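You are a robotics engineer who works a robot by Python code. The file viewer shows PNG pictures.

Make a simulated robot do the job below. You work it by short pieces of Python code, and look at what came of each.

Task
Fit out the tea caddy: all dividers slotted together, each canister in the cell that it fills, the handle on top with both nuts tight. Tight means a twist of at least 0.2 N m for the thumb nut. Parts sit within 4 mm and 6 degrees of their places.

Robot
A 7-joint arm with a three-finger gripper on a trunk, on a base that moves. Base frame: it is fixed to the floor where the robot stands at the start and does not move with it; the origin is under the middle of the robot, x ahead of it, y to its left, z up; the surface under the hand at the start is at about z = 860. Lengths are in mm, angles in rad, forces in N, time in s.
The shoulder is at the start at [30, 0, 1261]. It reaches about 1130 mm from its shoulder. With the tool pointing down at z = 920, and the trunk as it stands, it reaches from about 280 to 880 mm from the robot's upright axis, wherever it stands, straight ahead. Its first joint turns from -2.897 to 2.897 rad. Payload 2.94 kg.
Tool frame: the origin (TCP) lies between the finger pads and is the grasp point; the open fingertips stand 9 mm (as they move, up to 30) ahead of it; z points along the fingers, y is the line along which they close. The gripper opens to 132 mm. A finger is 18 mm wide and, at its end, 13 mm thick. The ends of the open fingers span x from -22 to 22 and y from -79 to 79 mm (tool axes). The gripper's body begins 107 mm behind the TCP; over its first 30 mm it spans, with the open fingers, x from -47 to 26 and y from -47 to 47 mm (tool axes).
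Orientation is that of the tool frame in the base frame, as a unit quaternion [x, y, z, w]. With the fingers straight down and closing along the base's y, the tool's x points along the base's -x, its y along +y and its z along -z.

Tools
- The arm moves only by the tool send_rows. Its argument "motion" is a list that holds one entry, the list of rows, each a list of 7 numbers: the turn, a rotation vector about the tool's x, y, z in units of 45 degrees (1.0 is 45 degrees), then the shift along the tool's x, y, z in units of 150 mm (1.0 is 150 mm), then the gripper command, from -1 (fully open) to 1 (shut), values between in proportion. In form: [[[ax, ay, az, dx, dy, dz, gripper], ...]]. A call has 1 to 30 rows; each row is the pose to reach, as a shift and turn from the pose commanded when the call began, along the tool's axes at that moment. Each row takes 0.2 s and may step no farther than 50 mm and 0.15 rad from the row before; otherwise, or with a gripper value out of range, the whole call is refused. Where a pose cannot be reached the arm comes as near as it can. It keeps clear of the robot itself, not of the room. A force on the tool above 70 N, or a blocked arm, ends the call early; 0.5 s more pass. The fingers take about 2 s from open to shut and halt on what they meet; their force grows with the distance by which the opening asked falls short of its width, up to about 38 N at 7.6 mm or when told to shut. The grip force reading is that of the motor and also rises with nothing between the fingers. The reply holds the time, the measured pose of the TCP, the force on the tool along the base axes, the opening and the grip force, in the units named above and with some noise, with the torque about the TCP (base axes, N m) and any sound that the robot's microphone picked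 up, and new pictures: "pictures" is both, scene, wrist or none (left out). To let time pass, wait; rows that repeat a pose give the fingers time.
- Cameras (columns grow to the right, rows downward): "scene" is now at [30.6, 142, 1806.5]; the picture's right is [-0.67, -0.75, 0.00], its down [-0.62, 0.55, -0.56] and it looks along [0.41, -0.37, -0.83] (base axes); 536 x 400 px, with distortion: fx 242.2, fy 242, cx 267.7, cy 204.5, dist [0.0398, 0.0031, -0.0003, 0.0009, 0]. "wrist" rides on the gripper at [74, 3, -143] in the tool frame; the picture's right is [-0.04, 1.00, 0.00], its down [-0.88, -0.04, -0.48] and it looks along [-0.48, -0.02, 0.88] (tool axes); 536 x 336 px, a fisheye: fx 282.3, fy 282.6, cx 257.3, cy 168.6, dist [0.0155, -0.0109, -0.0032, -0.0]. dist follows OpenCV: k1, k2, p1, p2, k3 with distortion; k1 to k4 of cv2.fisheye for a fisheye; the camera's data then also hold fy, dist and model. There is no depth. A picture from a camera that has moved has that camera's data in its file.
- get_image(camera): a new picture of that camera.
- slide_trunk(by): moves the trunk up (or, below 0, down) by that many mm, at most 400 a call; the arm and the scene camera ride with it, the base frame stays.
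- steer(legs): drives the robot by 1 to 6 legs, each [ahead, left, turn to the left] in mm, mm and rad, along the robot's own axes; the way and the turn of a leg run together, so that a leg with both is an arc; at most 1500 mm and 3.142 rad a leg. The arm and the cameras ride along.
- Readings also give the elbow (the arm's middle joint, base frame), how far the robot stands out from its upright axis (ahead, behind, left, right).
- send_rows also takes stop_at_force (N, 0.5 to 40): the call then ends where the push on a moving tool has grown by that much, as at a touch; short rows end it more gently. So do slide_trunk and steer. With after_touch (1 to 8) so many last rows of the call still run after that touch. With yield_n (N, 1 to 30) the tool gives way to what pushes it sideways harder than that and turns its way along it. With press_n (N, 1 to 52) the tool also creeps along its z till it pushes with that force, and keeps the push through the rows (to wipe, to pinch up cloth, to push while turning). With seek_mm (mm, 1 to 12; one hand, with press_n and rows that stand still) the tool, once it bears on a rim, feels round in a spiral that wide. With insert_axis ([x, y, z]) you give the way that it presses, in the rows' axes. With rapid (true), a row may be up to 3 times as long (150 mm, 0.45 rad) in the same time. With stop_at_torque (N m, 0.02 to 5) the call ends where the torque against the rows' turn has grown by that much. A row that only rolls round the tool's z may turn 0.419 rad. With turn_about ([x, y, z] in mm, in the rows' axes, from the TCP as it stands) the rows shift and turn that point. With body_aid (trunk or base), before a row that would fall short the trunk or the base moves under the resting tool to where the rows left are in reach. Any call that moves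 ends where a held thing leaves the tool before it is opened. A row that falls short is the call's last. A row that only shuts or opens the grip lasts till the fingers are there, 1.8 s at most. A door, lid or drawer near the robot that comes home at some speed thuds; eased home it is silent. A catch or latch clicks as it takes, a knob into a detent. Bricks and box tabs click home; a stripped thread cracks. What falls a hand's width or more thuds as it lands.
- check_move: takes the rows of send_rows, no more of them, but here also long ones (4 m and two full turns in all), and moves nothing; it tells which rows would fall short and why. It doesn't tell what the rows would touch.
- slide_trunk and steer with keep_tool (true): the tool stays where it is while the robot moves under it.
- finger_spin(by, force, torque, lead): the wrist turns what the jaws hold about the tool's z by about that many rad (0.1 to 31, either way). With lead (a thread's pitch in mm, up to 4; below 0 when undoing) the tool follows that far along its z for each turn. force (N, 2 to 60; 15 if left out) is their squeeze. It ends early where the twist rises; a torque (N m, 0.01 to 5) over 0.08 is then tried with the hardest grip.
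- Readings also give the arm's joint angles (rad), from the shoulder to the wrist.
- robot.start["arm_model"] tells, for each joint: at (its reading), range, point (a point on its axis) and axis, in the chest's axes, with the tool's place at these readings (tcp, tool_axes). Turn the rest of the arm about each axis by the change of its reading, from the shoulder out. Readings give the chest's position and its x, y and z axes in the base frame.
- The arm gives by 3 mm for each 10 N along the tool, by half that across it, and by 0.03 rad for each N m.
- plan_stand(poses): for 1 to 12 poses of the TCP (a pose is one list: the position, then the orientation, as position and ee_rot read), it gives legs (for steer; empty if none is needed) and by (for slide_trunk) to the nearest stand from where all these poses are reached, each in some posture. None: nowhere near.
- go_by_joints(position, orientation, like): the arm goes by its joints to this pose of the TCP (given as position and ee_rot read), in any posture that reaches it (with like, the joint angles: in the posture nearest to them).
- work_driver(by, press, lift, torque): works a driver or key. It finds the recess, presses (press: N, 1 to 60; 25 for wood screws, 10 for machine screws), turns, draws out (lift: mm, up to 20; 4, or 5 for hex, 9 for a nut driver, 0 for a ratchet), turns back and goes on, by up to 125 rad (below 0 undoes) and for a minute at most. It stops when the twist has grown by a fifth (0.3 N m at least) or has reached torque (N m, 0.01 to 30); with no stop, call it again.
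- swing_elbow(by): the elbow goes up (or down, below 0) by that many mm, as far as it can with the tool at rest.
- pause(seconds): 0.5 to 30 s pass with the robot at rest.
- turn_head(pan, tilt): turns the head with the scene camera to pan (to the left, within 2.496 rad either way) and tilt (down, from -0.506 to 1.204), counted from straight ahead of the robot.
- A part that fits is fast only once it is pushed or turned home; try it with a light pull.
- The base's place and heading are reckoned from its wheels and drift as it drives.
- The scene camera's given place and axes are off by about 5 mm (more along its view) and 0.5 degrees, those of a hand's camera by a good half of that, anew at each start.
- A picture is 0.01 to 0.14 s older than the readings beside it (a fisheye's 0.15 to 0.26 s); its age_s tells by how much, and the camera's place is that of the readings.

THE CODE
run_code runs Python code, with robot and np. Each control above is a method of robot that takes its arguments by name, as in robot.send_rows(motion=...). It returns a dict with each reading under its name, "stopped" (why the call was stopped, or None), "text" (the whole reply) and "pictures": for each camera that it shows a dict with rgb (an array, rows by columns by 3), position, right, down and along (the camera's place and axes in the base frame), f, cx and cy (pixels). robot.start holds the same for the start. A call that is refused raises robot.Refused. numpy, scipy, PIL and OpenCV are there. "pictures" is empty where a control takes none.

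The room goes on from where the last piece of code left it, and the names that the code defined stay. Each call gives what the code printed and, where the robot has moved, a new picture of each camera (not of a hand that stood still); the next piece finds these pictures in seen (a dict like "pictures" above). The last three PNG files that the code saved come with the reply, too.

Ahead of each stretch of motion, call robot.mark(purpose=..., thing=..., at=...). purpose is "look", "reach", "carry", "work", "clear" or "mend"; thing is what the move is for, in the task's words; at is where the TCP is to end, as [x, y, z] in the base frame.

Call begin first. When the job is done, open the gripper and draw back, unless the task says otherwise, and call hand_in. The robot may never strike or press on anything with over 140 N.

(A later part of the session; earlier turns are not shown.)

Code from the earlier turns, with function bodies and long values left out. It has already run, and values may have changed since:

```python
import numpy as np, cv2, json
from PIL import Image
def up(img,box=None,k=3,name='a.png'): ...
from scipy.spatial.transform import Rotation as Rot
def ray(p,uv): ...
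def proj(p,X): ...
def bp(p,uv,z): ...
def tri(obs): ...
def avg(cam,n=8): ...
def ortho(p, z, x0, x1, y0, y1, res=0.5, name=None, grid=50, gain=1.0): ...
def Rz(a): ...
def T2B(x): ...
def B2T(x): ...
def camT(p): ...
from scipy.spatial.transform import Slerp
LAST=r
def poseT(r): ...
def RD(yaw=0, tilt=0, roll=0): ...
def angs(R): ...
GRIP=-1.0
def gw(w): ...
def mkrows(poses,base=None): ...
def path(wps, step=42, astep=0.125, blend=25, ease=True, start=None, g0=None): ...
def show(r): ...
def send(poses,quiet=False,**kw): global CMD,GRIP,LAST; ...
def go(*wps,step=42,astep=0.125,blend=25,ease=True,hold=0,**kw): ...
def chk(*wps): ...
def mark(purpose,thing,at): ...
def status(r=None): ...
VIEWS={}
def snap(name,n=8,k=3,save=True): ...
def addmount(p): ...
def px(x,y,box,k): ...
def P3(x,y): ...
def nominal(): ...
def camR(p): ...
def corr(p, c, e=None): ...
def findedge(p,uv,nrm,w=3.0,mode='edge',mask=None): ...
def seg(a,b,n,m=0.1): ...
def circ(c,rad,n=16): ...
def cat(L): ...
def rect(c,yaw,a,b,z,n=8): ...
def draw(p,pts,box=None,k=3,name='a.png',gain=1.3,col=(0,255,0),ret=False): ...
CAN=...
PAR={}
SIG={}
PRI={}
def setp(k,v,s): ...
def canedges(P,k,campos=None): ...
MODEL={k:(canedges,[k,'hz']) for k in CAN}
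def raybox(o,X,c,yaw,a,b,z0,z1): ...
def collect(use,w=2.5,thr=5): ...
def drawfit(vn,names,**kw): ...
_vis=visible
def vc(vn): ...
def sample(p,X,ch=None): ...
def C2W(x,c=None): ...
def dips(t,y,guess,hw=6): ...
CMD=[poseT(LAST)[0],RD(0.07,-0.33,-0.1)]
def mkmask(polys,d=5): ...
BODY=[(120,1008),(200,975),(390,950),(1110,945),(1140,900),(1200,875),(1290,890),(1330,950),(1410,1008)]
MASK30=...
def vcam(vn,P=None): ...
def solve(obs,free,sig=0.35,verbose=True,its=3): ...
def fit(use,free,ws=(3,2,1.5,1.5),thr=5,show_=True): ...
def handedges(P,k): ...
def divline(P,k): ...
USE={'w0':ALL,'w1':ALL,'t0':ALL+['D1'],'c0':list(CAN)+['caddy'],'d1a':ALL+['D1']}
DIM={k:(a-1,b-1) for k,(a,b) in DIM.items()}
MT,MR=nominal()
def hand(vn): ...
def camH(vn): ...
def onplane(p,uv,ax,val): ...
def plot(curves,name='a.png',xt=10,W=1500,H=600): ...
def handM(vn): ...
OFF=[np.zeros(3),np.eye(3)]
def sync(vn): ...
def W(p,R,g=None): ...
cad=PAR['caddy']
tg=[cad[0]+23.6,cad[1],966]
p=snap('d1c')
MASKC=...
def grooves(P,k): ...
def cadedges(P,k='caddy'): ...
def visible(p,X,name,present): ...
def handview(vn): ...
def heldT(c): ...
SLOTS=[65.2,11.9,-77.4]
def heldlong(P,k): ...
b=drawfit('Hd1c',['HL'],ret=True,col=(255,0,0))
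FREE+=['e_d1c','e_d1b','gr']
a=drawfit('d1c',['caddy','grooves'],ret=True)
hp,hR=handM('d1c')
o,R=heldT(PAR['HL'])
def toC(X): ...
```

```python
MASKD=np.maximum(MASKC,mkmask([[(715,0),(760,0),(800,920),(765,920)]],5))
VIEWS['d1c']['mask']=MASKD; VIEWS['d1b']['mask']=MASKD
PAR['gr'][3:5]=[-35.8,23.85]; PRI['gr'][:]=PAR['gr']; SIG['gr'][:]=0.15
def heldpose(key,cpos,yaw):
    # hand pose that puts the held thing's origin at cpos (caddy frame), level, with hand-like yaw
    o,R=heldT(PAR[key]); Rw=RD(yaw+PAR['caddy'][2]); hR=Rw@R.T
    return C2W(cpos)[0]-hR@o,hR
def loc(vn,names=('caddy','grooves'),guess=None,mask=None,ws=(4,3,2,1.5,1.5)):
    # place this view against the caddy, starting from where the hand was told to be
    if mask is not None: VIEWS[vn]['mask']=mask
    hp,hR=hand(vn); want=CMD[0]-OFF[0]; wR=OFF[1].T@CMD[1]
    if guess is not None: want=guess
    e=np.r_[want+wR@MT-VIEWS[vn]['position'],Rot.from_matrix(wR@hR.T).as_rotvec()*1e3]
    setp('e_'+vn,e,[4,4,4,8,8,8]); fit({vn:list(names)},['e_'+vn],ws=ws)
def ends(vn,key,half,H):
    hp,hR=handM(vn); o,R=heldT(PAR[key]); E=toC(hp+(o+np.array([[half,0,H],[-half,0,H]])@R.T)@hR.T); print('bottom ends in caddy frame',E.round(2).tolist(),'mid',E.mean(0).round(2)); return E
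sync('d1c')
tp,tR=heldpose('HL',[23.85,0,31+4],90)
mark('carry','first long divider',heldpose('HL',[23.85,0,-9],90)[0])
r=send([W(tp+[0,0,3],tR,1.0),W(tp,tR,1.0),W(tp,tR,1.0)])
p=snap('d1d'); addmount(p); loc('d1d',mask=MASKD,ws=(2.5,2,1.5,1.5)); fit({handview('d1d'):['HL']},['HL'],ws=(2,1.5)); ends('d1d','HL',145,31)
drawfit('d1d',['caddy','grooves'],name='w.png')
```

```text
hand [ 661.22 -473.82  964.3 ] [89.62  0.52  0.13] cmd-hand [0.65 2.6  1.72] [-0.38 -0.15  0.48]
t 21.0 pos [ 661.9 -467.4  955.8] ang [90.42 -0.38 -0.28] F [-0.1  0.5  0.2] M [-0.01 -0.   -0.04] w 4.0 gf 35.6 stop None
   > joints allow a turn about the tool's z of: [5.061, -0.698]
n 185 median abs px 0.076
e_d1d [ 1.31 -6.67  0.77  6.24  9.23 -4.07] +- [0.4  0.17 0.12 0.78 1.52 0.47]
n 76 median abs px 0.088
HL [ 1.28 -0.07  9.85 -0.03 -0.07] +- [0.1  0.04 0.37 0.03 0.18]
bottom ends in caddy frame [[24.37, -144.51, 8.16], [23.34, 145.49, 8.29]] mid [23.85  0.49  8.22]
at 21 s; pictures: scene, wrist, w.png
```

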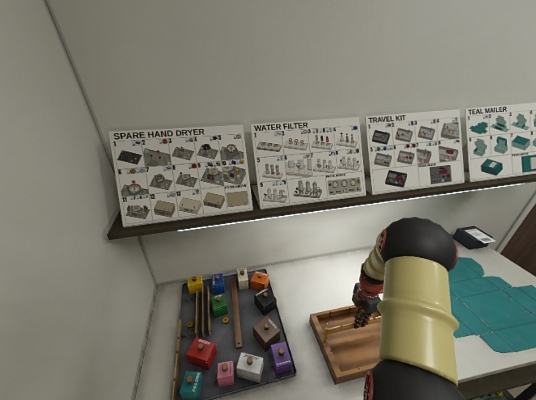

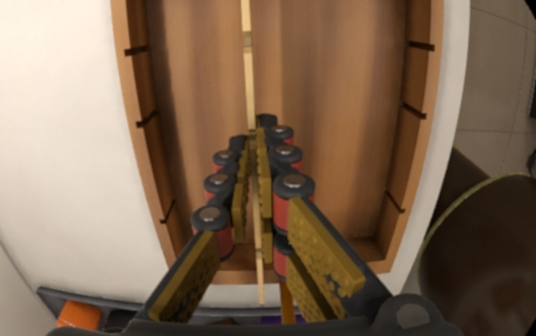

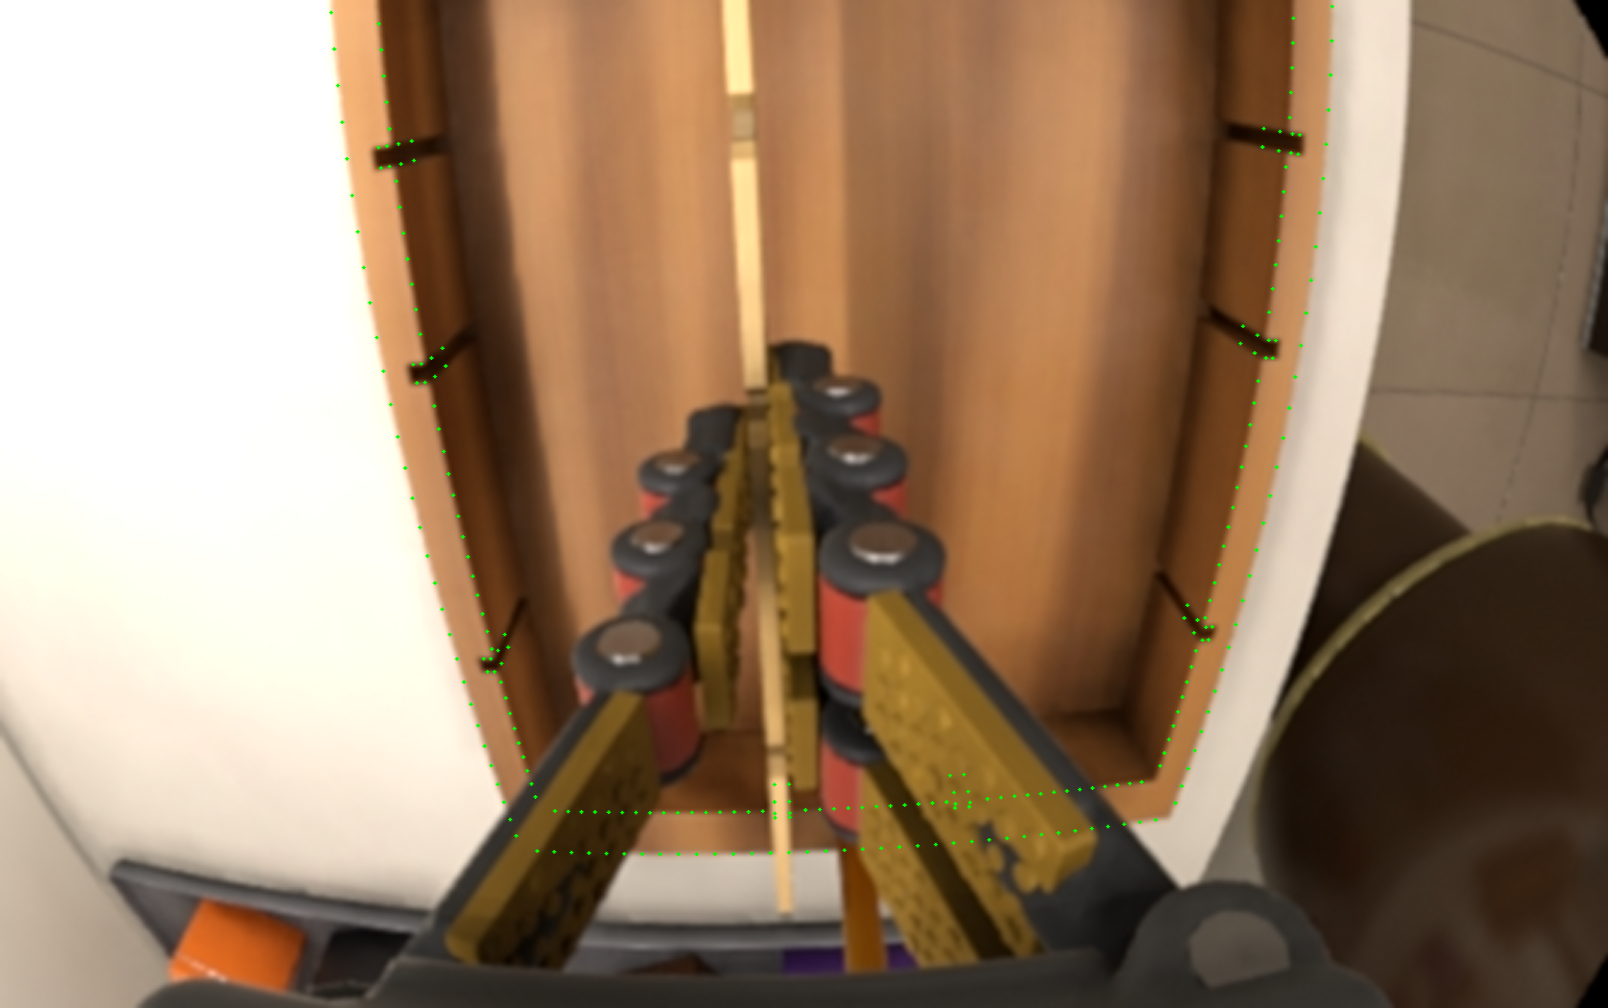

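```python
def settle(t=0.5,quiet=False):
    global LAST
    LAST=robot.pause(seconds=t)
    if not quiet: show(LAST)
    return LAST
settle()
p=snap('d1e',save=False); addmount(p); loc('d1e',mask=MASKD,ws=(2.5,2,1.5,1.5)); fit({handview('d1e'):['HL']},['HL'],ws=(2,1.5)); ends('d1e','HL',145,31)
print(CMD[0],angs(CMD[1])); sync('d1e')
```

```text
t 21.5 pos [ 661.9 -467.5  955.7] ang [90.42 -0.38 -0.28] F [-0.5  0.6 -0.1] M [ 0.01 -0.03  0.04] w 4.0 gf 36.1 stop None
   > mean force: [-0.14, 0.15, -0.36]
n 185 median abs px 0.078
e_d1e [ 0.23 -5.17 -1.5   1.47  2.82  0.43] +- [0.38 0.17 0.11 0.77 1.48 0.46]
n 76 median abs px 0.078
HL [ 1.27 -0.07  9.82 -0.06 -0.07] +- [0.1  0.04 0.37 0.03 0.18]
bottom ends in caddy frame [[24.69, -143.83, 6.06], [22.36, 146.16, 4.98]] mid [23.52  1.17  5.52]
[ 662.96479269 -468.32114175  955.66705064] [90.48790703 -0.48918152 -0.15178601]
hand [ 661.92 -469.54  955.42] [90.44 -0.29 -0.14] cmd-hand [1.04 1.22 0.25] [-0.2  -0.01  0.05]
at 22 s; pictures: scene, wrist
```

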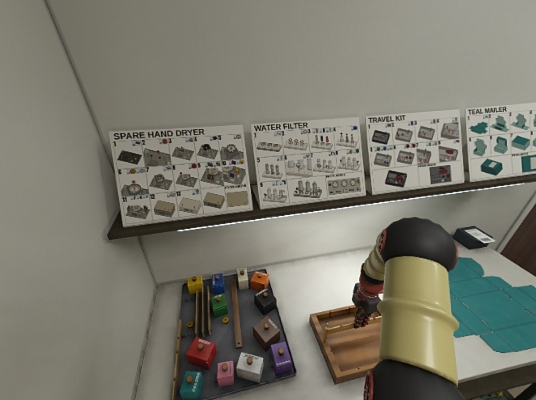

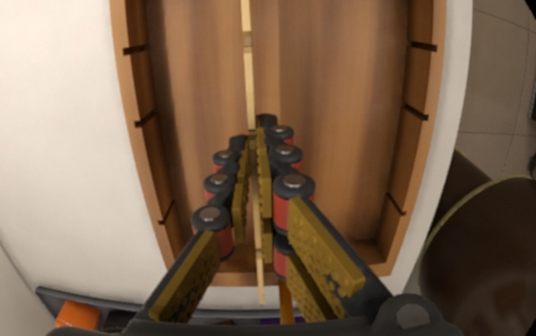

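```python
def snap(name,n=8,k=3,save=True):
    p=camT(avg('wrist',n)); p['tool']=poseT(LAST); p['w']=LAST['gripper_width']; p['rep']=(p['position'].copy(),camR(p))
    tp,tR=p['tool']; p['position']=tp+tR@MT; p['right'],p['down'],p['along']=(tR@MR).T
    VIEWS[name]=p
    if save: up(p['rgb'],None,k,'w.png')
    return p
tp,tR=heldpose('HL',[23.85,0,31+2.5],90)
r=send([W(tp,tR,1.0)]); settle()
p=snap('d1f',save=False); loc('d1f',mask=MASKD,ws=(2.5,2,1.5,1.5)); fit({handview('d1f'):['HL']},['HL'],ws=(2,1.5)); ends('d1f','HL',145,31)
print(CMD[0],angs(CMD[1])); sync('d1f')
```

```text
t 22.1 pos [ 661.6 -468.7  952.1] ang [90.01 -0.32 -0.03] F [-1.4  0.1 -0.8] M [-0.01 -0.04 -0.03] w 4.0 gf 35.7 stop None
   > joints allow a turn about the tool's z of: [5.061, -0.698]
t 22.6 pos [ 661.6 -468.3  952.5] ang [90.01 -0.32 -0.03] F [-0.7  0.1 -0.8] M [-0.02  0.01  0.01] w 4.0 gf 35.3 stop None
   > mean force: [-0.11, 0.06, -0.22]
n 188 median abs px 0.075
e_d1f [ 0.98 -2.85 -0.93  2.4   2.1  -2.33] +- [0.37 0.16 0.11 0.73 1.42 0.46]
n 76 median abs px 0.11
HL [ 1.26 -0.05  9.93 -0.09 -0.17] +- [0.11 0.04 0.4  0.03 0.25]
bottom ends in caddy frame [[23.69, -144.98, 1.74], [24.06, 145.02, 1.69]] mid [23.88  0.02  1.72]
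[ 663.40551098 -469.63857178  952.65397611] [90.02727108 -0.27495756 -0.0115467 ]
hand [ 662.47 -470.82  951.73] [89.88 -0.18  0.09] cmd-hand [0.94 1.18 0.92] [-0.09 -0.1   0.15]
at 23 s; pictures: scene, wrist
```

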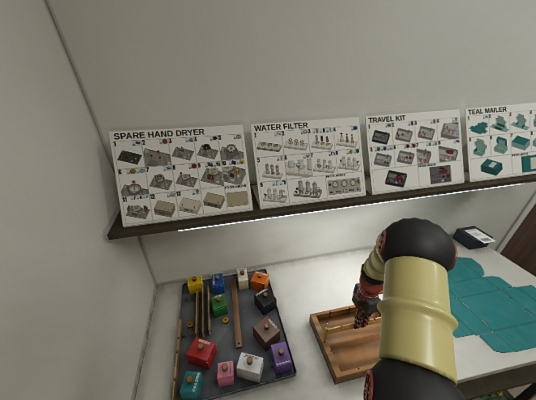

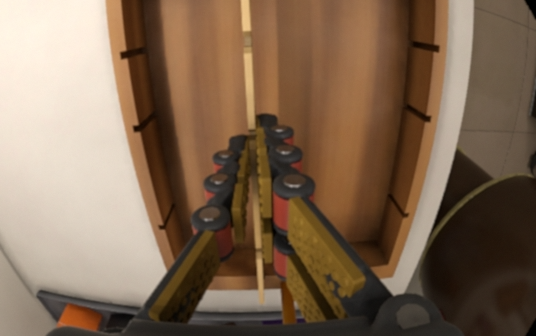

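```python
def down(ds,F=4,g=None,**kw):
    p0,R=CMD; g=GRIP if g is None else g
    return send([(p0+np.array([0,0,-d]),R,g) for d in np.cumsum(ds)],stop_at_force=F,**kw)
r=down([2]*5+[4]*7+[2]*4,4)
```

```text
t 26.0 pos [ 661.  -469.1  914.1] ang [89.92 -0.16 -0.02] F [0.1 2.8 0.7] M [ 0.13 -0.    0.04] w 4.0 gf 35.6 stop stopped in row 14: the force on the tool changed by as much as was asked; the commanded pose now lies on the row's line, as far along as the tool got
   > joints allow a turn about the tool's z of: [5.061, -0.698]
   > stopped in row 14: the force on the tool changed by as much as was asked; the commanded pose now lies on the row's line, as far along as the tool got
at 26 s; pictures: scene, wrist
```

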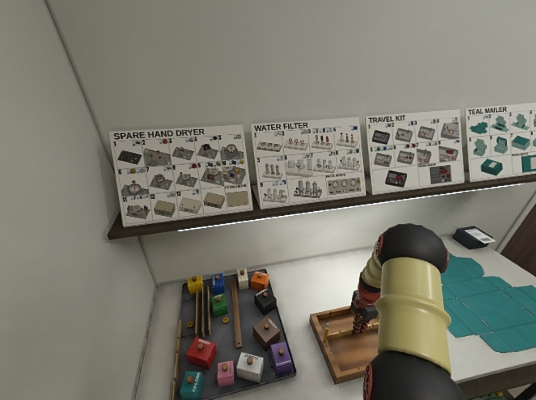

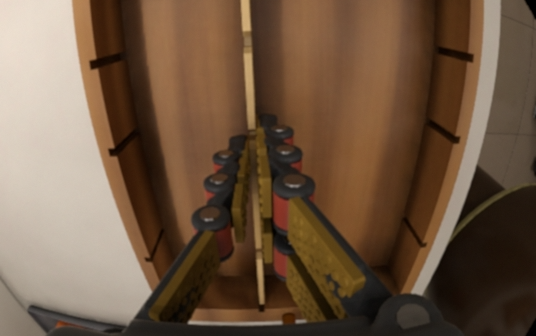

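```python
p=snap('d1g',save=False); loc('d1g',mask=MASKD,guess=poseT(LAST)[0]+[.9,-2.5,-.8],ws=(3,2,1.5,1.5)); fit({handview('d1g'):['HL']},['HL'],ws=(2,1.5)); ends('d1g','HL',145,31)
p0,R=CMD
r=send([(p0+np.array([0,0.5,-d]),R,1.0) for d in (1,2,3,4,5)],stop_at_force=6)
p=snap('d1h'); loc('d1h',mask=MASKD,guess=poseT(LAST)[0]+[.9,-2.5,-.8],ws=(3,2,1.5,1.5)); fit({handview('d1h'):['HL']},['HL'],ws=(2,1.5)); ends('d1h','HL',145,31)
```

```text
n 178 median abs px 0.107
e_d1g [ 1.35 -2.85 -1.55  3.05  1.79  0.45] +- [0.28 0.11 0.09 0.62 1.16 0.45]
n 76 median abs px 0.261
HL [ 1.31  0.02  9.72 -0.1  -0.17] +- [0.1  0.05 0.37 0.04 0.19]
bottom ends in caddy frame [[23.39, -145.55, -37.51], [23.35, 144.45, -36.57]] mid [ 23.37  -0.55 -37.04]
t 27.4 pos [ 662.8 -467.3  914.1] ang [89.92 -0.16 -0.02] F [0.  1.3 0.9] M [0.2  0.03 0.08] w 4.0 gf 35.4 stop stopped in row 4: the force on the tool changed by as much as was asked; the commanded pose now lies on the row's line, as far along as the tool got
   > joints allow a turn about the tool's z of: [5.061, -0.698]
   > stopped in row 4: the force on the tool changed by as much as was asked; the commanded pose now lies on the row's line, as far along as the tool got
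n 178 median abs px 0.1
e_d1h [ 0.47 -4.55 -1.54  2.9   3.66  0.  ] +- [0.28 0.11 0.09 0.62 1.16 0.45]
n 76 median abs px 0.24
HL [ 1.32  0.    9.73 -0.09 -0.18] +- [0.1  0.05 0.37 0.03 0.19]
bottom ends in caddy frame [[24.0, -145.55, -37.52], [24.16, 144.45, -36.6]] mid [ 24.08  -0.55 -37.06]
at 27 s; pictures: scene, wrist, w.png
```

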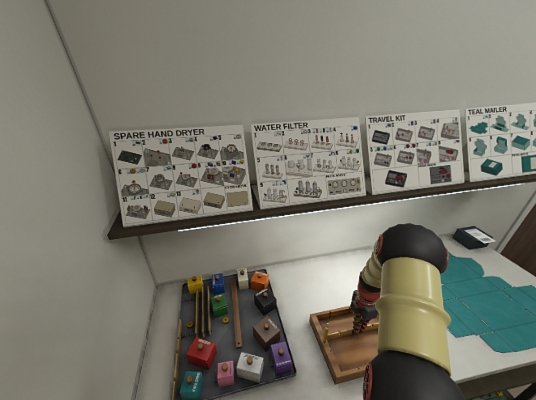

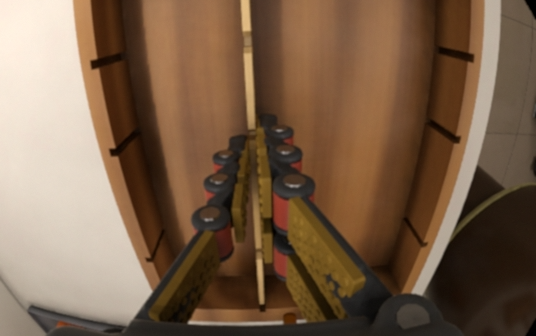

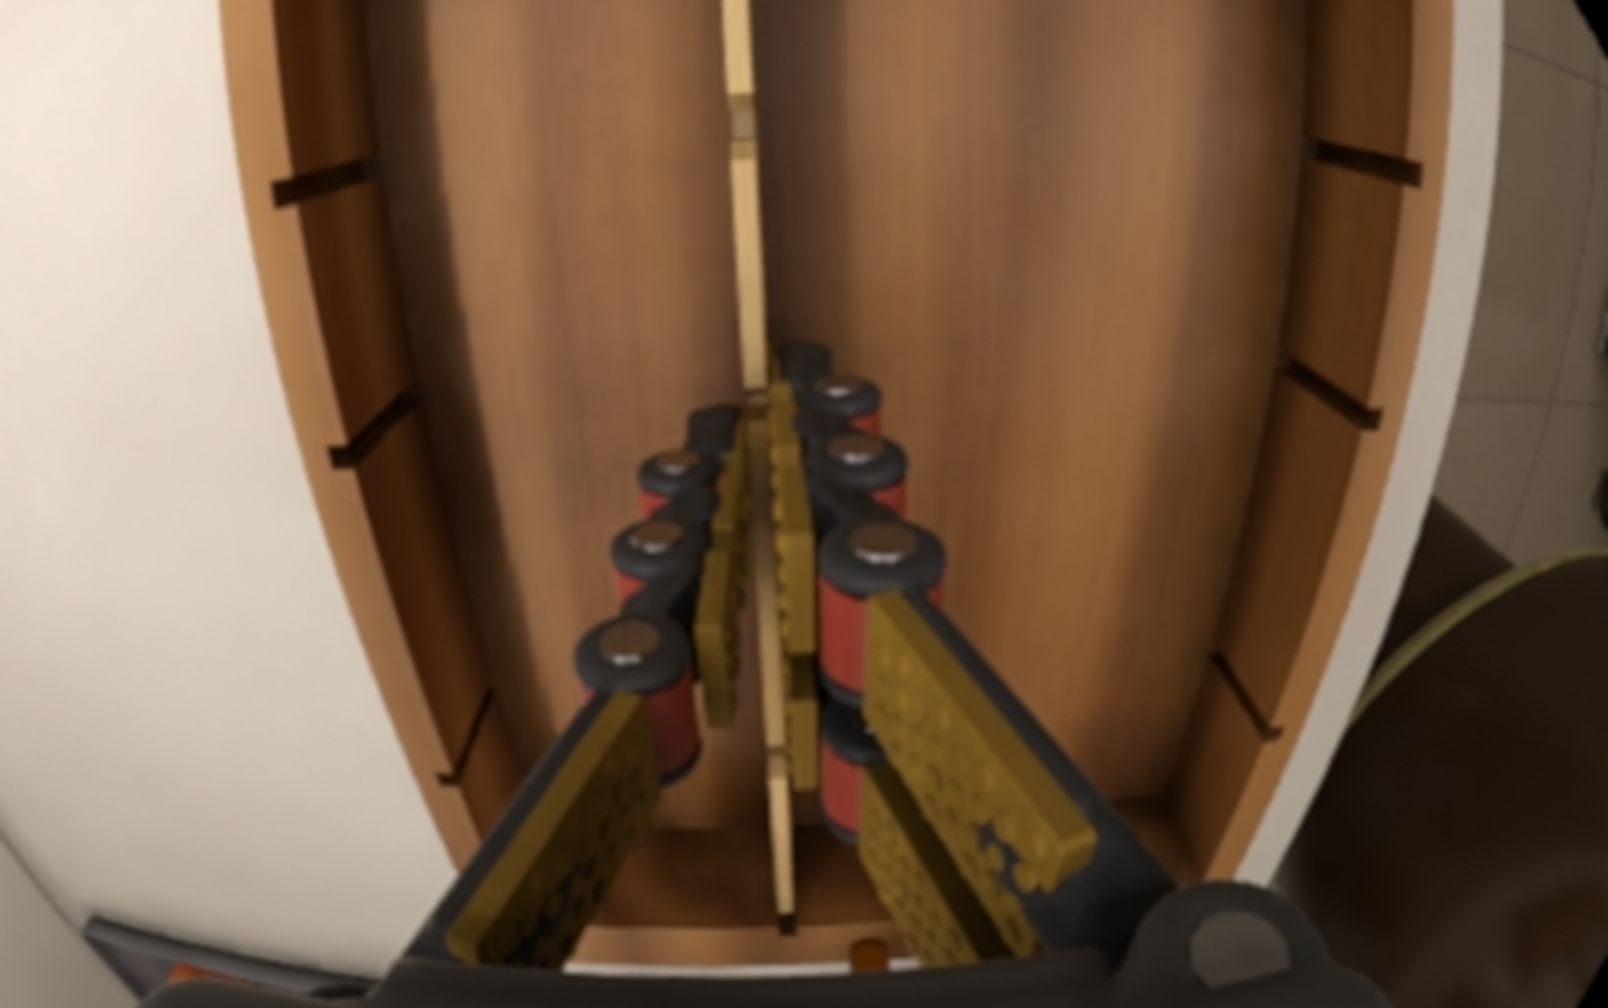

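```python
ch=camH('d1h')
for nm,uv,x in [('th k1',(672,462),10),('th k1 out',(638,470),9),('th k2',(654,538),10),('th k2 out',(612,548),9),('th k3',(631,640),10),('th k3 out',(575,660),9),('th tip out',(688,418),9),
                ('f k1',(842,385),23),('f k1 out',(880,398),22),('f k2',(858,447),23),('f k2 out',(907,465),22),('f k3',(883,541),23),('f k3 out',(945,560),22),('f tip',(790,341),22)]:
    print(nm,onplane(ch,P3(*uv),0,x).round(1))
print('30mm'); 
for nm,uv,x in [('th k1 out',(569,468),9),('th k2 out',(528,543),9),('th k3 out',(477,648),9),('f k1 out',(955,392),22),('f k2 out',(995,458),22),('f k3 out',(1048,545),22),('f tip',(855,336),22)]:
    print(nm,onplane(ch,P3(*uv),0,x).round(1))
c0c=vcam('c0'); w1c=vcam('w1'); t0c=vcam('t0'); w0c=vcam('w0'); dc=vcam('d1a')
print('postL tip',tri([(w1c,P3(335,181)),(c0c,P3(1368,512)),(w0c,P3(113,479))]))
print('postL shoulder',tri([(w1c,P3(368,171)),(c0c,P3(1318,467)),(w0c,P3(140,457))]))
print('postL base',tri([(w1c,P3(437,153)),(c0c,P3(1198,373)),(w0c,P3(219,397))]))
print('postR base',tri([(w1c,P3(34,151)),(c0c,P3(403,402))]))
print('D2 slots',tri([(t0c,P3(1316,338)),(dc,P3(1558,140))]))
ims=[ortho(vcam(v),893,560,900,190,250,0.25,None,grid=20,gain=1.8) for v in('t0','w0','d1a','w1')]
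Image.fromarray(np.hstack(ims)).save('a.png')
```

```text
th k1 [ 10.  -15.1  -2. ]
th k1 out [  9.  -21.2  -2.6]
th k2 [ 10.  -15.  -28.7]
th k2 out [  9.  -21.4 -29.5]
th k3 [ 10.  -14.9 -53.9]
th k3 out [  9.  -21.8 -56.5]
th tip out [  9.  -14.3  21. ]
f k1 [23.  15.2 -1.6]
f k1 out [22.  21.2 -5.7]
f k2 [ 23.   15.5 -27.4]
f k2 out [ 22.   22.  -31.8]
f k3 [ 23.   16.  -53.8]
f k3 out [ 22.   22.8 -56.9]
f tip [22.   6.9 28.4]
30mm
th k1 out [  9.  -34.4  -0.4]
th k2 out [  9.  -35.3 -27.2]
th k3 out [  9.  -35.6 -54. ]
f k1 out [22.  34.4 -3.8]
f k2 out [ 22.   34.9 -30.5]
f k3 out [ 22.   35.7 -54.7]
f tip [22.  20.3 30.4]
postL tip (array([ 638.74763311, -317.22239652, 1024.89825544]), [array([ 0.4, -0.1]), array([-0.1,  0.7]), array([-0.2, -0.2])])
postL shoulder (array([ 638.39452971, -316.95481128,  996.99459202]), [array([-0.7,  0.1]), array([0.4, 0.8]), array([ 0.5, -0.6])])
postL base (array([ 638.76084483, -317.64311729,  909.71468264]), [array([-0.3, -0. ]), array([ 0.1, -0. ]), array([ 0.2, -0. ])])
postR base (array([ 639.42741662, -625.36502267,  910.7599108 ]), [array([ 0.2, -0.3]), array([-0.2,  0.5])])
D2 slots (array([736.61208306, 221.89410118, 893.15537574]), [array([-0.2, -0.3]), array([0.3, 0.4])])
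at 27 s; pictures: a.png
```

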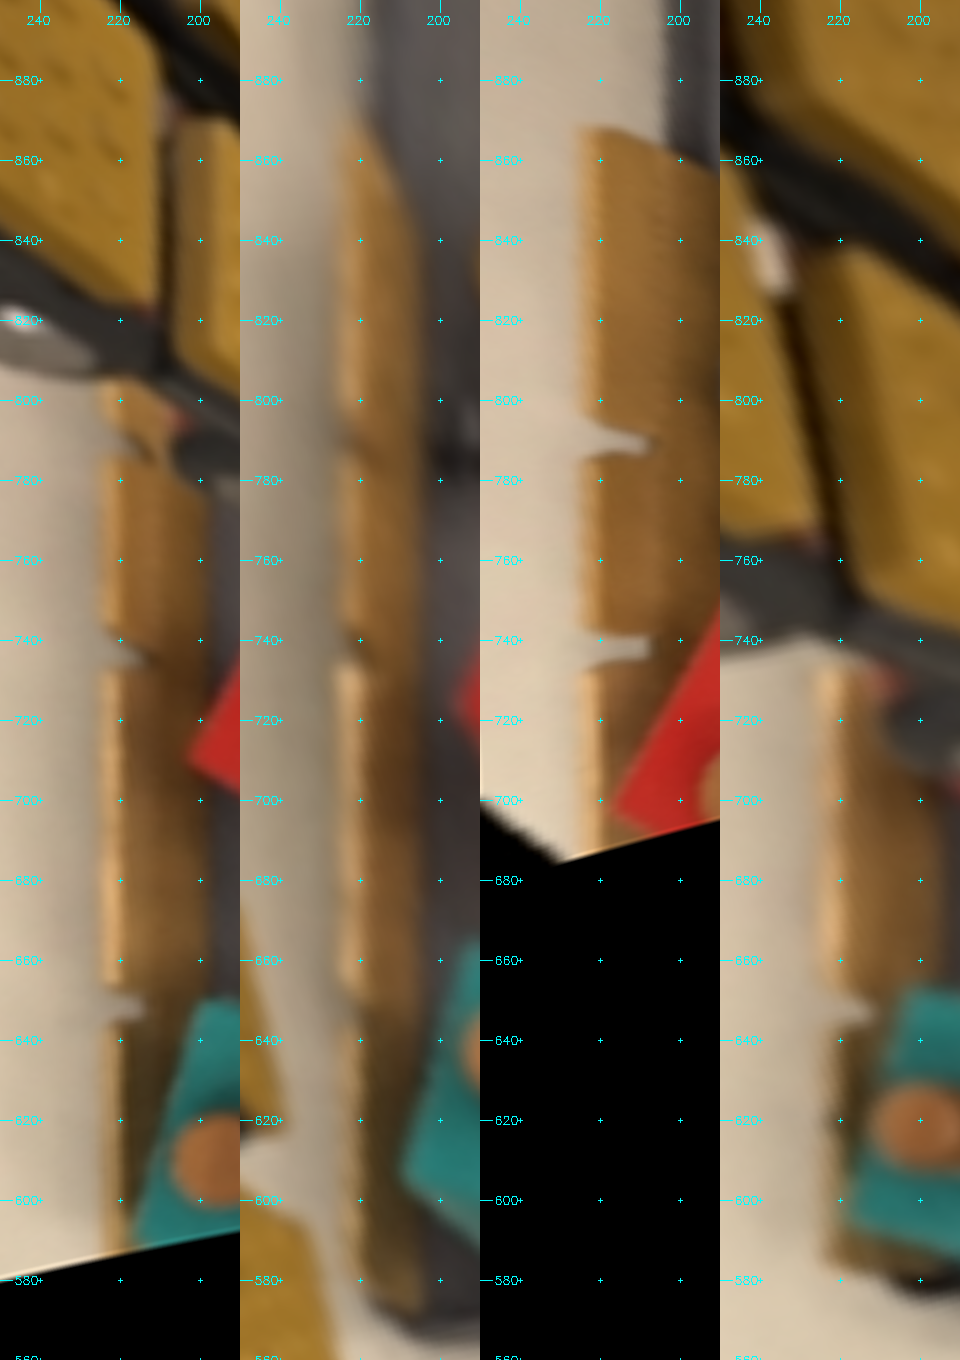

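```python
WHERE={k:(PAR[k][0],PAR[k][1],PAR[k][2],DIM[k][0],DIM[k][1],862.0) for k in CAN}
EXTRA={}
def boxes(skip=()):
    B={}
    for k,(u,v,y,a,b,z0) in WHERE.items():
        if k in skip: continue
        B[k]=(u,v,y,a,b,z0,z0+60); B[k+' knob']=(u,v,y,19,19,z0,z0+80)
    c=PAR['caddy']
    B['wall near']=(c[0]-111,c[1],0,12,325,860,909); B['wall far']=(c[0]+111,c[1],0,12,325,860,909)
    B['wall L']=(c[0],c[1]+151.6,0,234,22,860,909); B['wall R']=(c[0],c[1]-151.6,0,234,22,860,909)
    B['post L']=(c[0],c[1]+154.3,0,11,11,860,1026); B['post R']=(c[0],c[1]-154.3,0,11,11,860,1026)
    B['shelf']=(1000,-500,0,246,1800,1328,1700); B['back']=(1162,0,0,100,3000,0,2000); B['left']=(600,402,0,2000,100,0,2000); B['table']=(780,-500,0,664,1700,800,862)
    B.update(EXTRA)
    return {k:v for k,v in B.items() if k not in skip}
def sdf(X,b):
    Y=(X-np.array([b[0],b[1],(b[5]+b[6])/2]))@Rz(np.radians(b[2])); q=np.abs(Y)-np.array([b[3]/2,b[4]/2,(b[6]-b[5])/2])
    return np.linalg.norm(np.maximum(q,0),axis=1)+np.minimum(q.max(1),0)
def boxpts(lo,hi,s_=6):
    ax=[np.linspace(l,h,max(2,int(np.ceil((h-l)/s_))+1)) for l,h in zip(lo,hi)]
    G=np.stack(np.meshgrid(*ax,indexing='ij'),-1).reshape(-1,3); m=(np.isclose(G,lo)|np.isclose(G,hi)).any(1); return G[m]
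def handpts(w):
    tip=30-21*(w/132)**2.3; h=w/2
    L=[boxpts([-22,h,tip-22],[22,h+13,tip]),boxpts([-9,-h-13,tip-22],[9,-h,tip]),boxpts([-23,h,tip-97],[23,h+21,tip-22]),boxpts([-10,-h-21,tip-97],[10,-h,tip-22]),
       boxpts([-23,-max(h,26)-21,-107],[23,max(h,26)+21,tip-97],9),boxpts([-47,-47,-137],[26,47,-107],10),boxpts([-60,-60,-200],[45,60,-137],12),boxpts([50,-20,-180],[100,26,-132],10)]
    a=np.arange(0,6.28,0.3)
    for z,rr in[(-205,55),(-235,58),(-268,60),(-295,52),(-315,36),(-328,5)]: L.append(np.c_[rr*np.cos(a),rr*np.sin(a),np.full_like(a,z)])
    return np.vstack(L)
def clear(poses,held=None,skip=(),first=0,last=0,top=4,start=True):
    B=boxes(skip); best={}; seq=([(CMD[0],CMD[1],GRIP)] if start else [])+list(poses); dense=[]
    for a,b in zip(seq[:-1],seq[1:]):
        sl=Slerp([0,1],Rot.from_matrix(np.array([a[1],b[1]])))
        for t in(1/3,2/3,1): dense.append((a[0]+(np.array(b[0])-a[0])*t,sl(t).as_matrix(),b[2]))
    dense=dense[first*3:len(dense)-last*3]
    for i,(p,R,g) in enumerate(dense):
        w=(1-g)*66
        if held is not None: w=max(w,LAST['gripper_width'])
        for nm,P in[('hand',handpts(w))]+([('held',held)] if held is not None else []):
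            X=p-OFF[0]+P@R.T
            for k,b in B.items():
                d=sdf(X,b).min()
                if d<best.get((nm,k),(1e9,))[0]: best[(nm,k)]=(round(float(d),1),i//3+first)
    print('rows',len(poses),'closest:',sorted([(v,k) for k,v in best.items()])[:top])
    return min(v[0] for v in best.values())
EXTRA['D2']=(726,222,0.3,289,4,862,894)
for i,v in enumerate((100,126,151)): EXTRA['S%d'%i]=(885,v,0,222,4,862,915)
OFF[0]=np.array([0.6,1.2,0.7]); OFF[1]=Rot.from_rotvec(np.radians([-0.1,-0.05,0.1])).as_matrix()
mark('clear','first long divider',CMD[0]+[0,0,60])
r=send([(CMD[0],CMD[1],gw(24))])
ps=path([(CMD[0]+[0,0,70],CMD[1],gw(26)),W([715,-420,1050],RD(75)),W([735,-300,1062],RD(50)),W([726,120,1030],RD(3)),W([726,222,1005],RD(0.3)),W([726,222,960],RD(0.3))],blend=30)
clear(ps,first=1)
```

```text
t 28.1 pos [ 661.7 -469.3  913.4] ang [89.92 -0.09  0.07] F [-0.4  0.4 -0.2] M [ 0.02  0.01 -0.01] w 24.0 gf 0.2 stop None
   > mean force: [-0.19, 0.67, 0.1]
   > joints allow a turn about the tool's z of: [5.061, -0.698]
rows 23 closest: [((19.2, 22), ('hand', 'red')), ((38.1, 22), ('hand', 'D2')), ((44.4, 20), ('hand', 'red knob')), ((51.8, 7), ('hand', 'post L'))]
at 28 s; pictures: scene, wrist
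```

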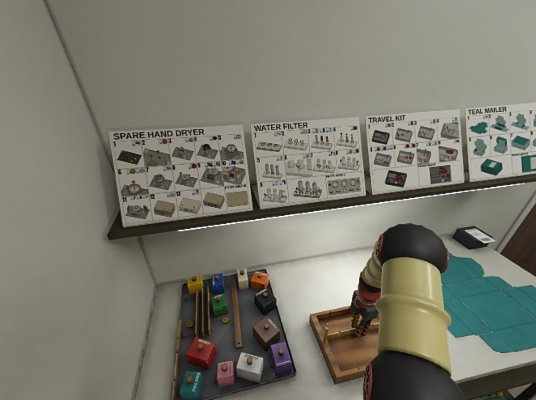

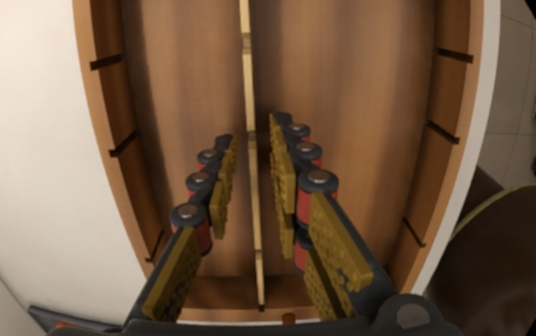

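```python
mark('reach','second long divider',[726,222,907])
r=send(ps); settle()
p=snap('d2a'); status()
```

```text
t 33.8 pos [726.7 223.2 962.7] ang [ 0.53  0.01 -0.11] F [ 0.1 -0.4 -0.1] M [-0.03 -0.02 -0.01] w 26.2 gf 0.0 stop None
   > joints allow a turn about the tool's z of: [2.269, -3.491]
t 34.3 pos [726.4 223.1 962.7] ang [ 0.53  0.01 -0.11] F [ 0.3 -0.4  0.8] M [-0.01  0.01  0.01] w 26.2 gf 0.0 stop None
   > mean force: [0.35, 0.35, -0.27]
q [-0.377, 0.581, 0.497, 1.339, -0.003, 0.717, 0.592] elbow [ 466.   50. 1516.] trunk [-325.0, 215.0] base [123.1, -181.7, 0.006]
at 34 s; pictures: scene, wrist, w.png
```

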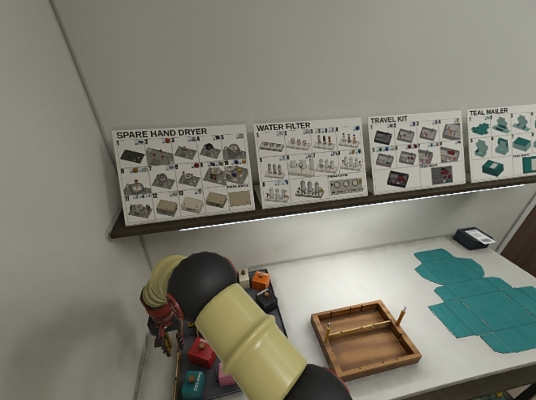

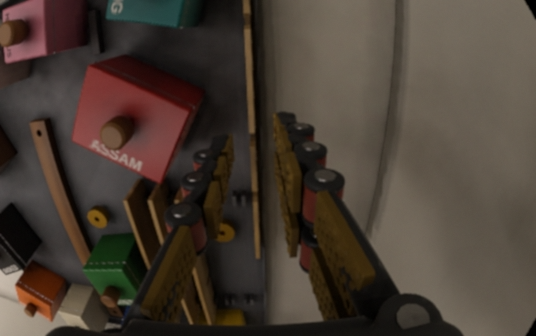

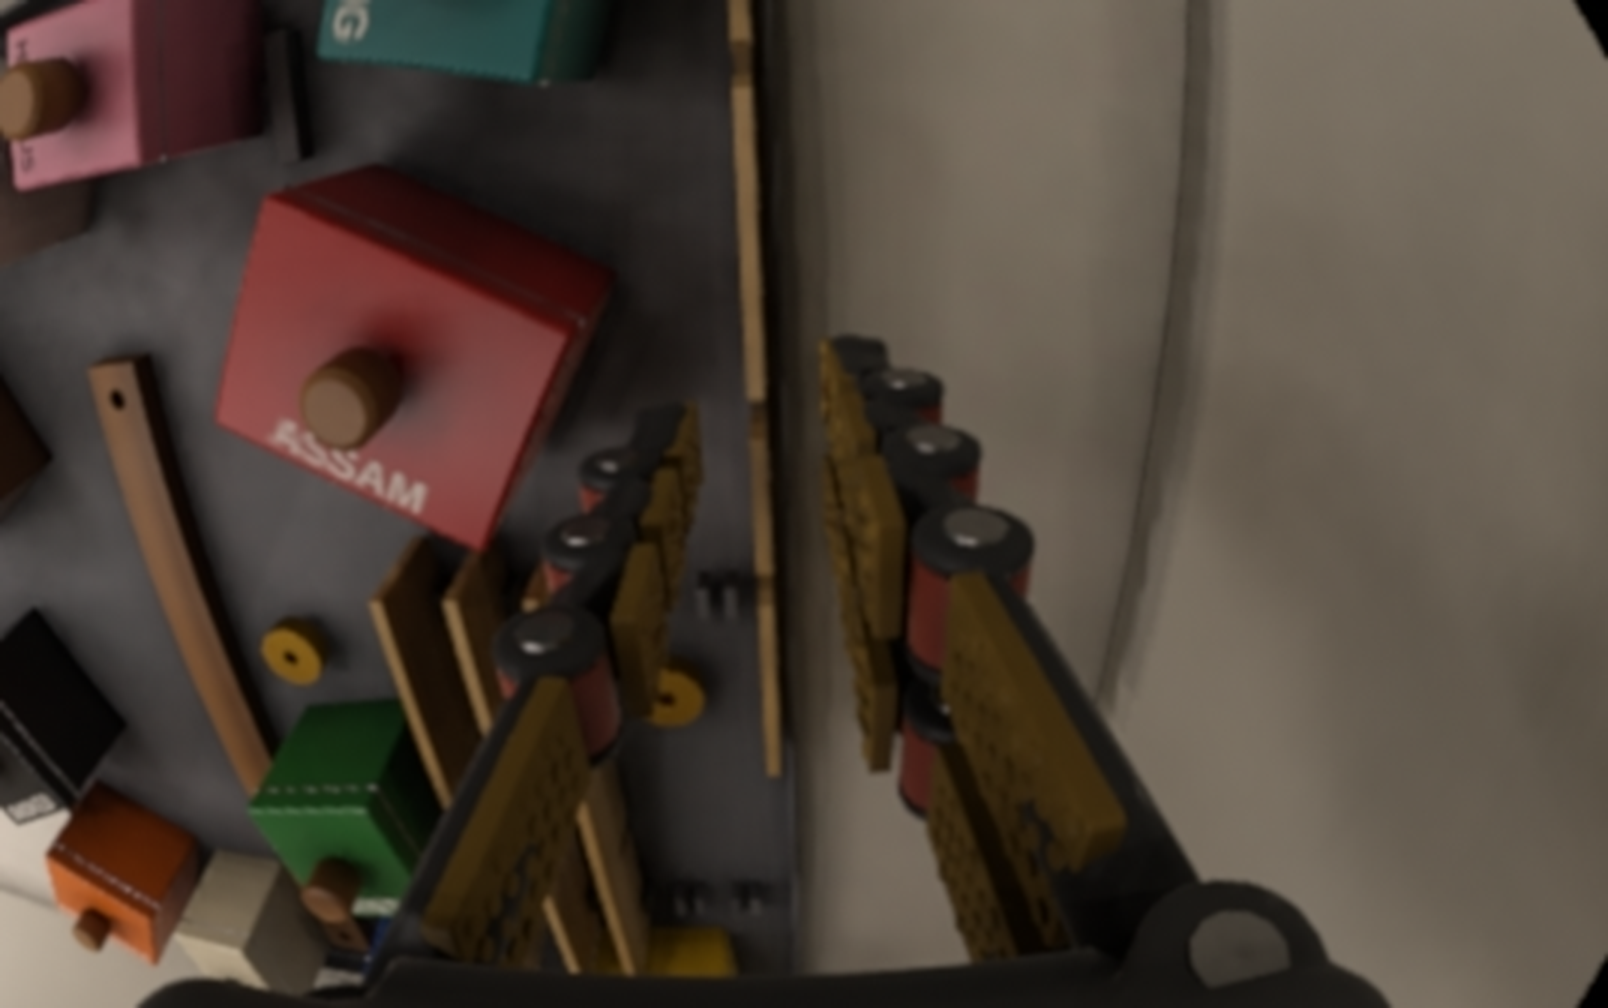

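```python
def freelong(P,k):
    o,R=heldT(P[k]); h=P['hw'][0]/2; m=P['hw'][1]; L=[]; sl=sorted(SLOTS,reverse=True)
    cuts=[100]+[x for s_ in sl for x in(s_+8,s_-8)]+[-139]
    for a,b in zip(cuts[::2],cuts[1::2]):
        for e in(-h,h): L.append(seg([a,e,0],[b,e,0],max(2,int((a-b)/4)),0))
    for s_ in sl:
        for e in(-m,m): L.append(seg([s_+e,-.5,0],[s_+e,.5,0],3,0))
    L.append(seg([-P['hw'][2],-.4,0],[-P['hw'][2],.4,0],3,0))
    X,T=cat(L); return o+X@R.T,T@R.T
SLOTS=[77.4,-11.9,-65.2]
setp('FL',[0,0,68,0,0],[4,3,3,2,0.3]); MODEL['FL']=(freelong,['FL','hw'])
hv=handview('d2a'); ch=camH('d2a')
print([onplane(ch,P3(*uv),2,68).round(1) for uv in[(741,62),(758,415),(765,585),(773,773),(748,230)]])
fit({hv:['FL']},['FL'],ws=(2.5,2,1.5,1.5),thr=3)
drawfit(hv,['FL'],box=(200,0,320,336),k=4,name='a.png',gain=2)
VIEWS['d2a']['mask']=MASK30
setp('e_d2a',np.zeros(6),[3,3,3,4,4,4]); fit({'d2a':list(CAN)+['handle']},['e_d2a'],ws=(3,2,1.5,1.5))
drawfit('d2a',list(CAN)+['handle'],name='b.png',gain=2)
```

```text
[array([79.4, -1.5, 68. ]), array([-9.9, -1.8, 68. ]), array([-62.8,  -2.4,  68. ]), array([-140.9,   -3.3,   68. ]), array([38.6, -1.8, 68. ])]
n 74 median abs px 0.547
FL [ 1.73 -1.01 66.   -1.06 -0.19] +- [0.13 0.08 0.41 0.07 0.21]
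n 208 median abs px 0.346
e_d2a [ 0.36  1.   -2.41  0.39 -2.91 -0.72] +- [0.23 0.25 0.29 0.97 0.95 0.62]
at 34 s; pictures: a.png, b.png
```

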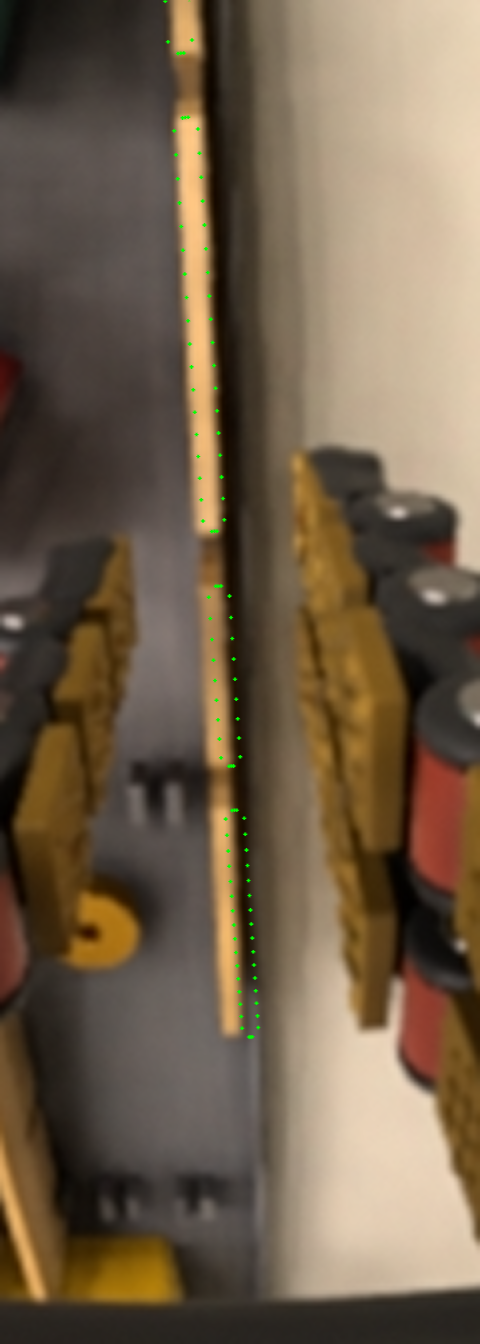

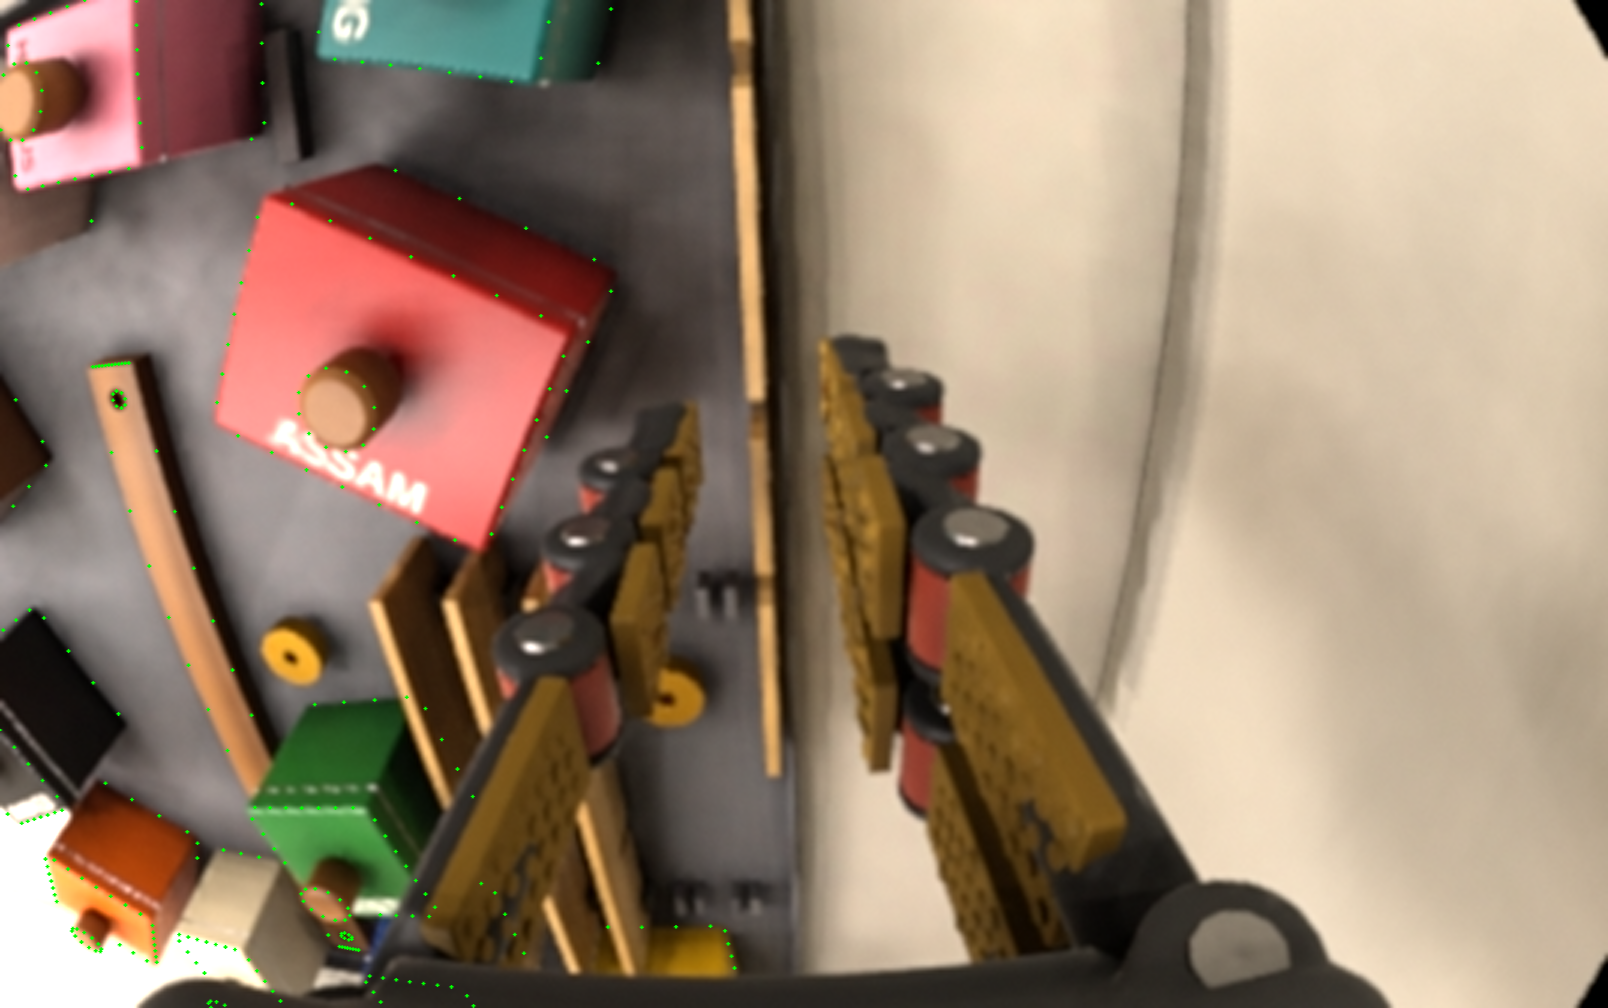

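```python
setp('FL',[1.7,-1.9,66.5,0.45,0],[4,3,3,2,0.3])
fit({hv:['FL']},['FL'],ws=(1.5,1.5,1.2),thr=3)
sync('d2a')
def graspfrom(vn,key,zin):
    # hand pose (model frame), upright, with the thing's origin at [0,0,zin] in the hand
    hp,hR=handM(vn); o,R=heldT(PAR[key]); Pw=hp+hR@o; yaw=angs(hR@R)[0]
    print('thing at',Pw.round(2),'yaw',round(yaw,2)); return Pw+np.array([0,0,zin]),RD(yaw)
g,Rg=graspfrom('d2a','FL',11.5)
ps=path([W(g,Rg,gw(18))],step=22); d=clear(ps)
if abs(PAR['FL'][3]-0.45)<0.4:
    r=send(ps); r=send([(CMD[0],CMD[1],1.0)]); p=snap('d2b')
```

```text
n 109 median abs px 0.385
FL [ 1.71 -1.97 65.95  0.45  0.2 ] +- [0.13 0.06 0.41 0.05 0.19]
hand [727.15 224.07 960.5 ] [ 0.49  0.18 -0.09] cmd-hand [-0.55 -0.87  0.2 ] [-0.01  0.13 -0.09]
thing at [725.66 221.98 894.55] yaw 0.04
rows 4 closest: [((6.8, 3), ('hand', 'D2')), ((12.6, 1), ('hand', 'red')), ((14.2, 3), ('hand', 'table')), ((43.3, 3), ('hand', 'red knob'))]
t 35.5 pos [724.2 219.9 905.3] ang [ 0.18 -0.11 -0.01] F [ 0.5 -0.4  0.6] M [-0.01  0.02  0.01] w 17.6 gf 0.0 stop None
   > joints allow a turn about the tool's z of: [2.269, -3.491]
t 36.7 pos [724.5 221.4 906.5] ang [ 0.18 -0.1  -0.13] F [0.3 0.1 0.6] M [-0.02  0.03 -0.01] w 4.2 gf 36.0 stop None
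   > mean force: [-0.06, -0.38, 0.26]
   > joints allow a turn about the tool's z of: [2.269, -3.491]
at 37 s; pictures: scene, wrist, w.png
```

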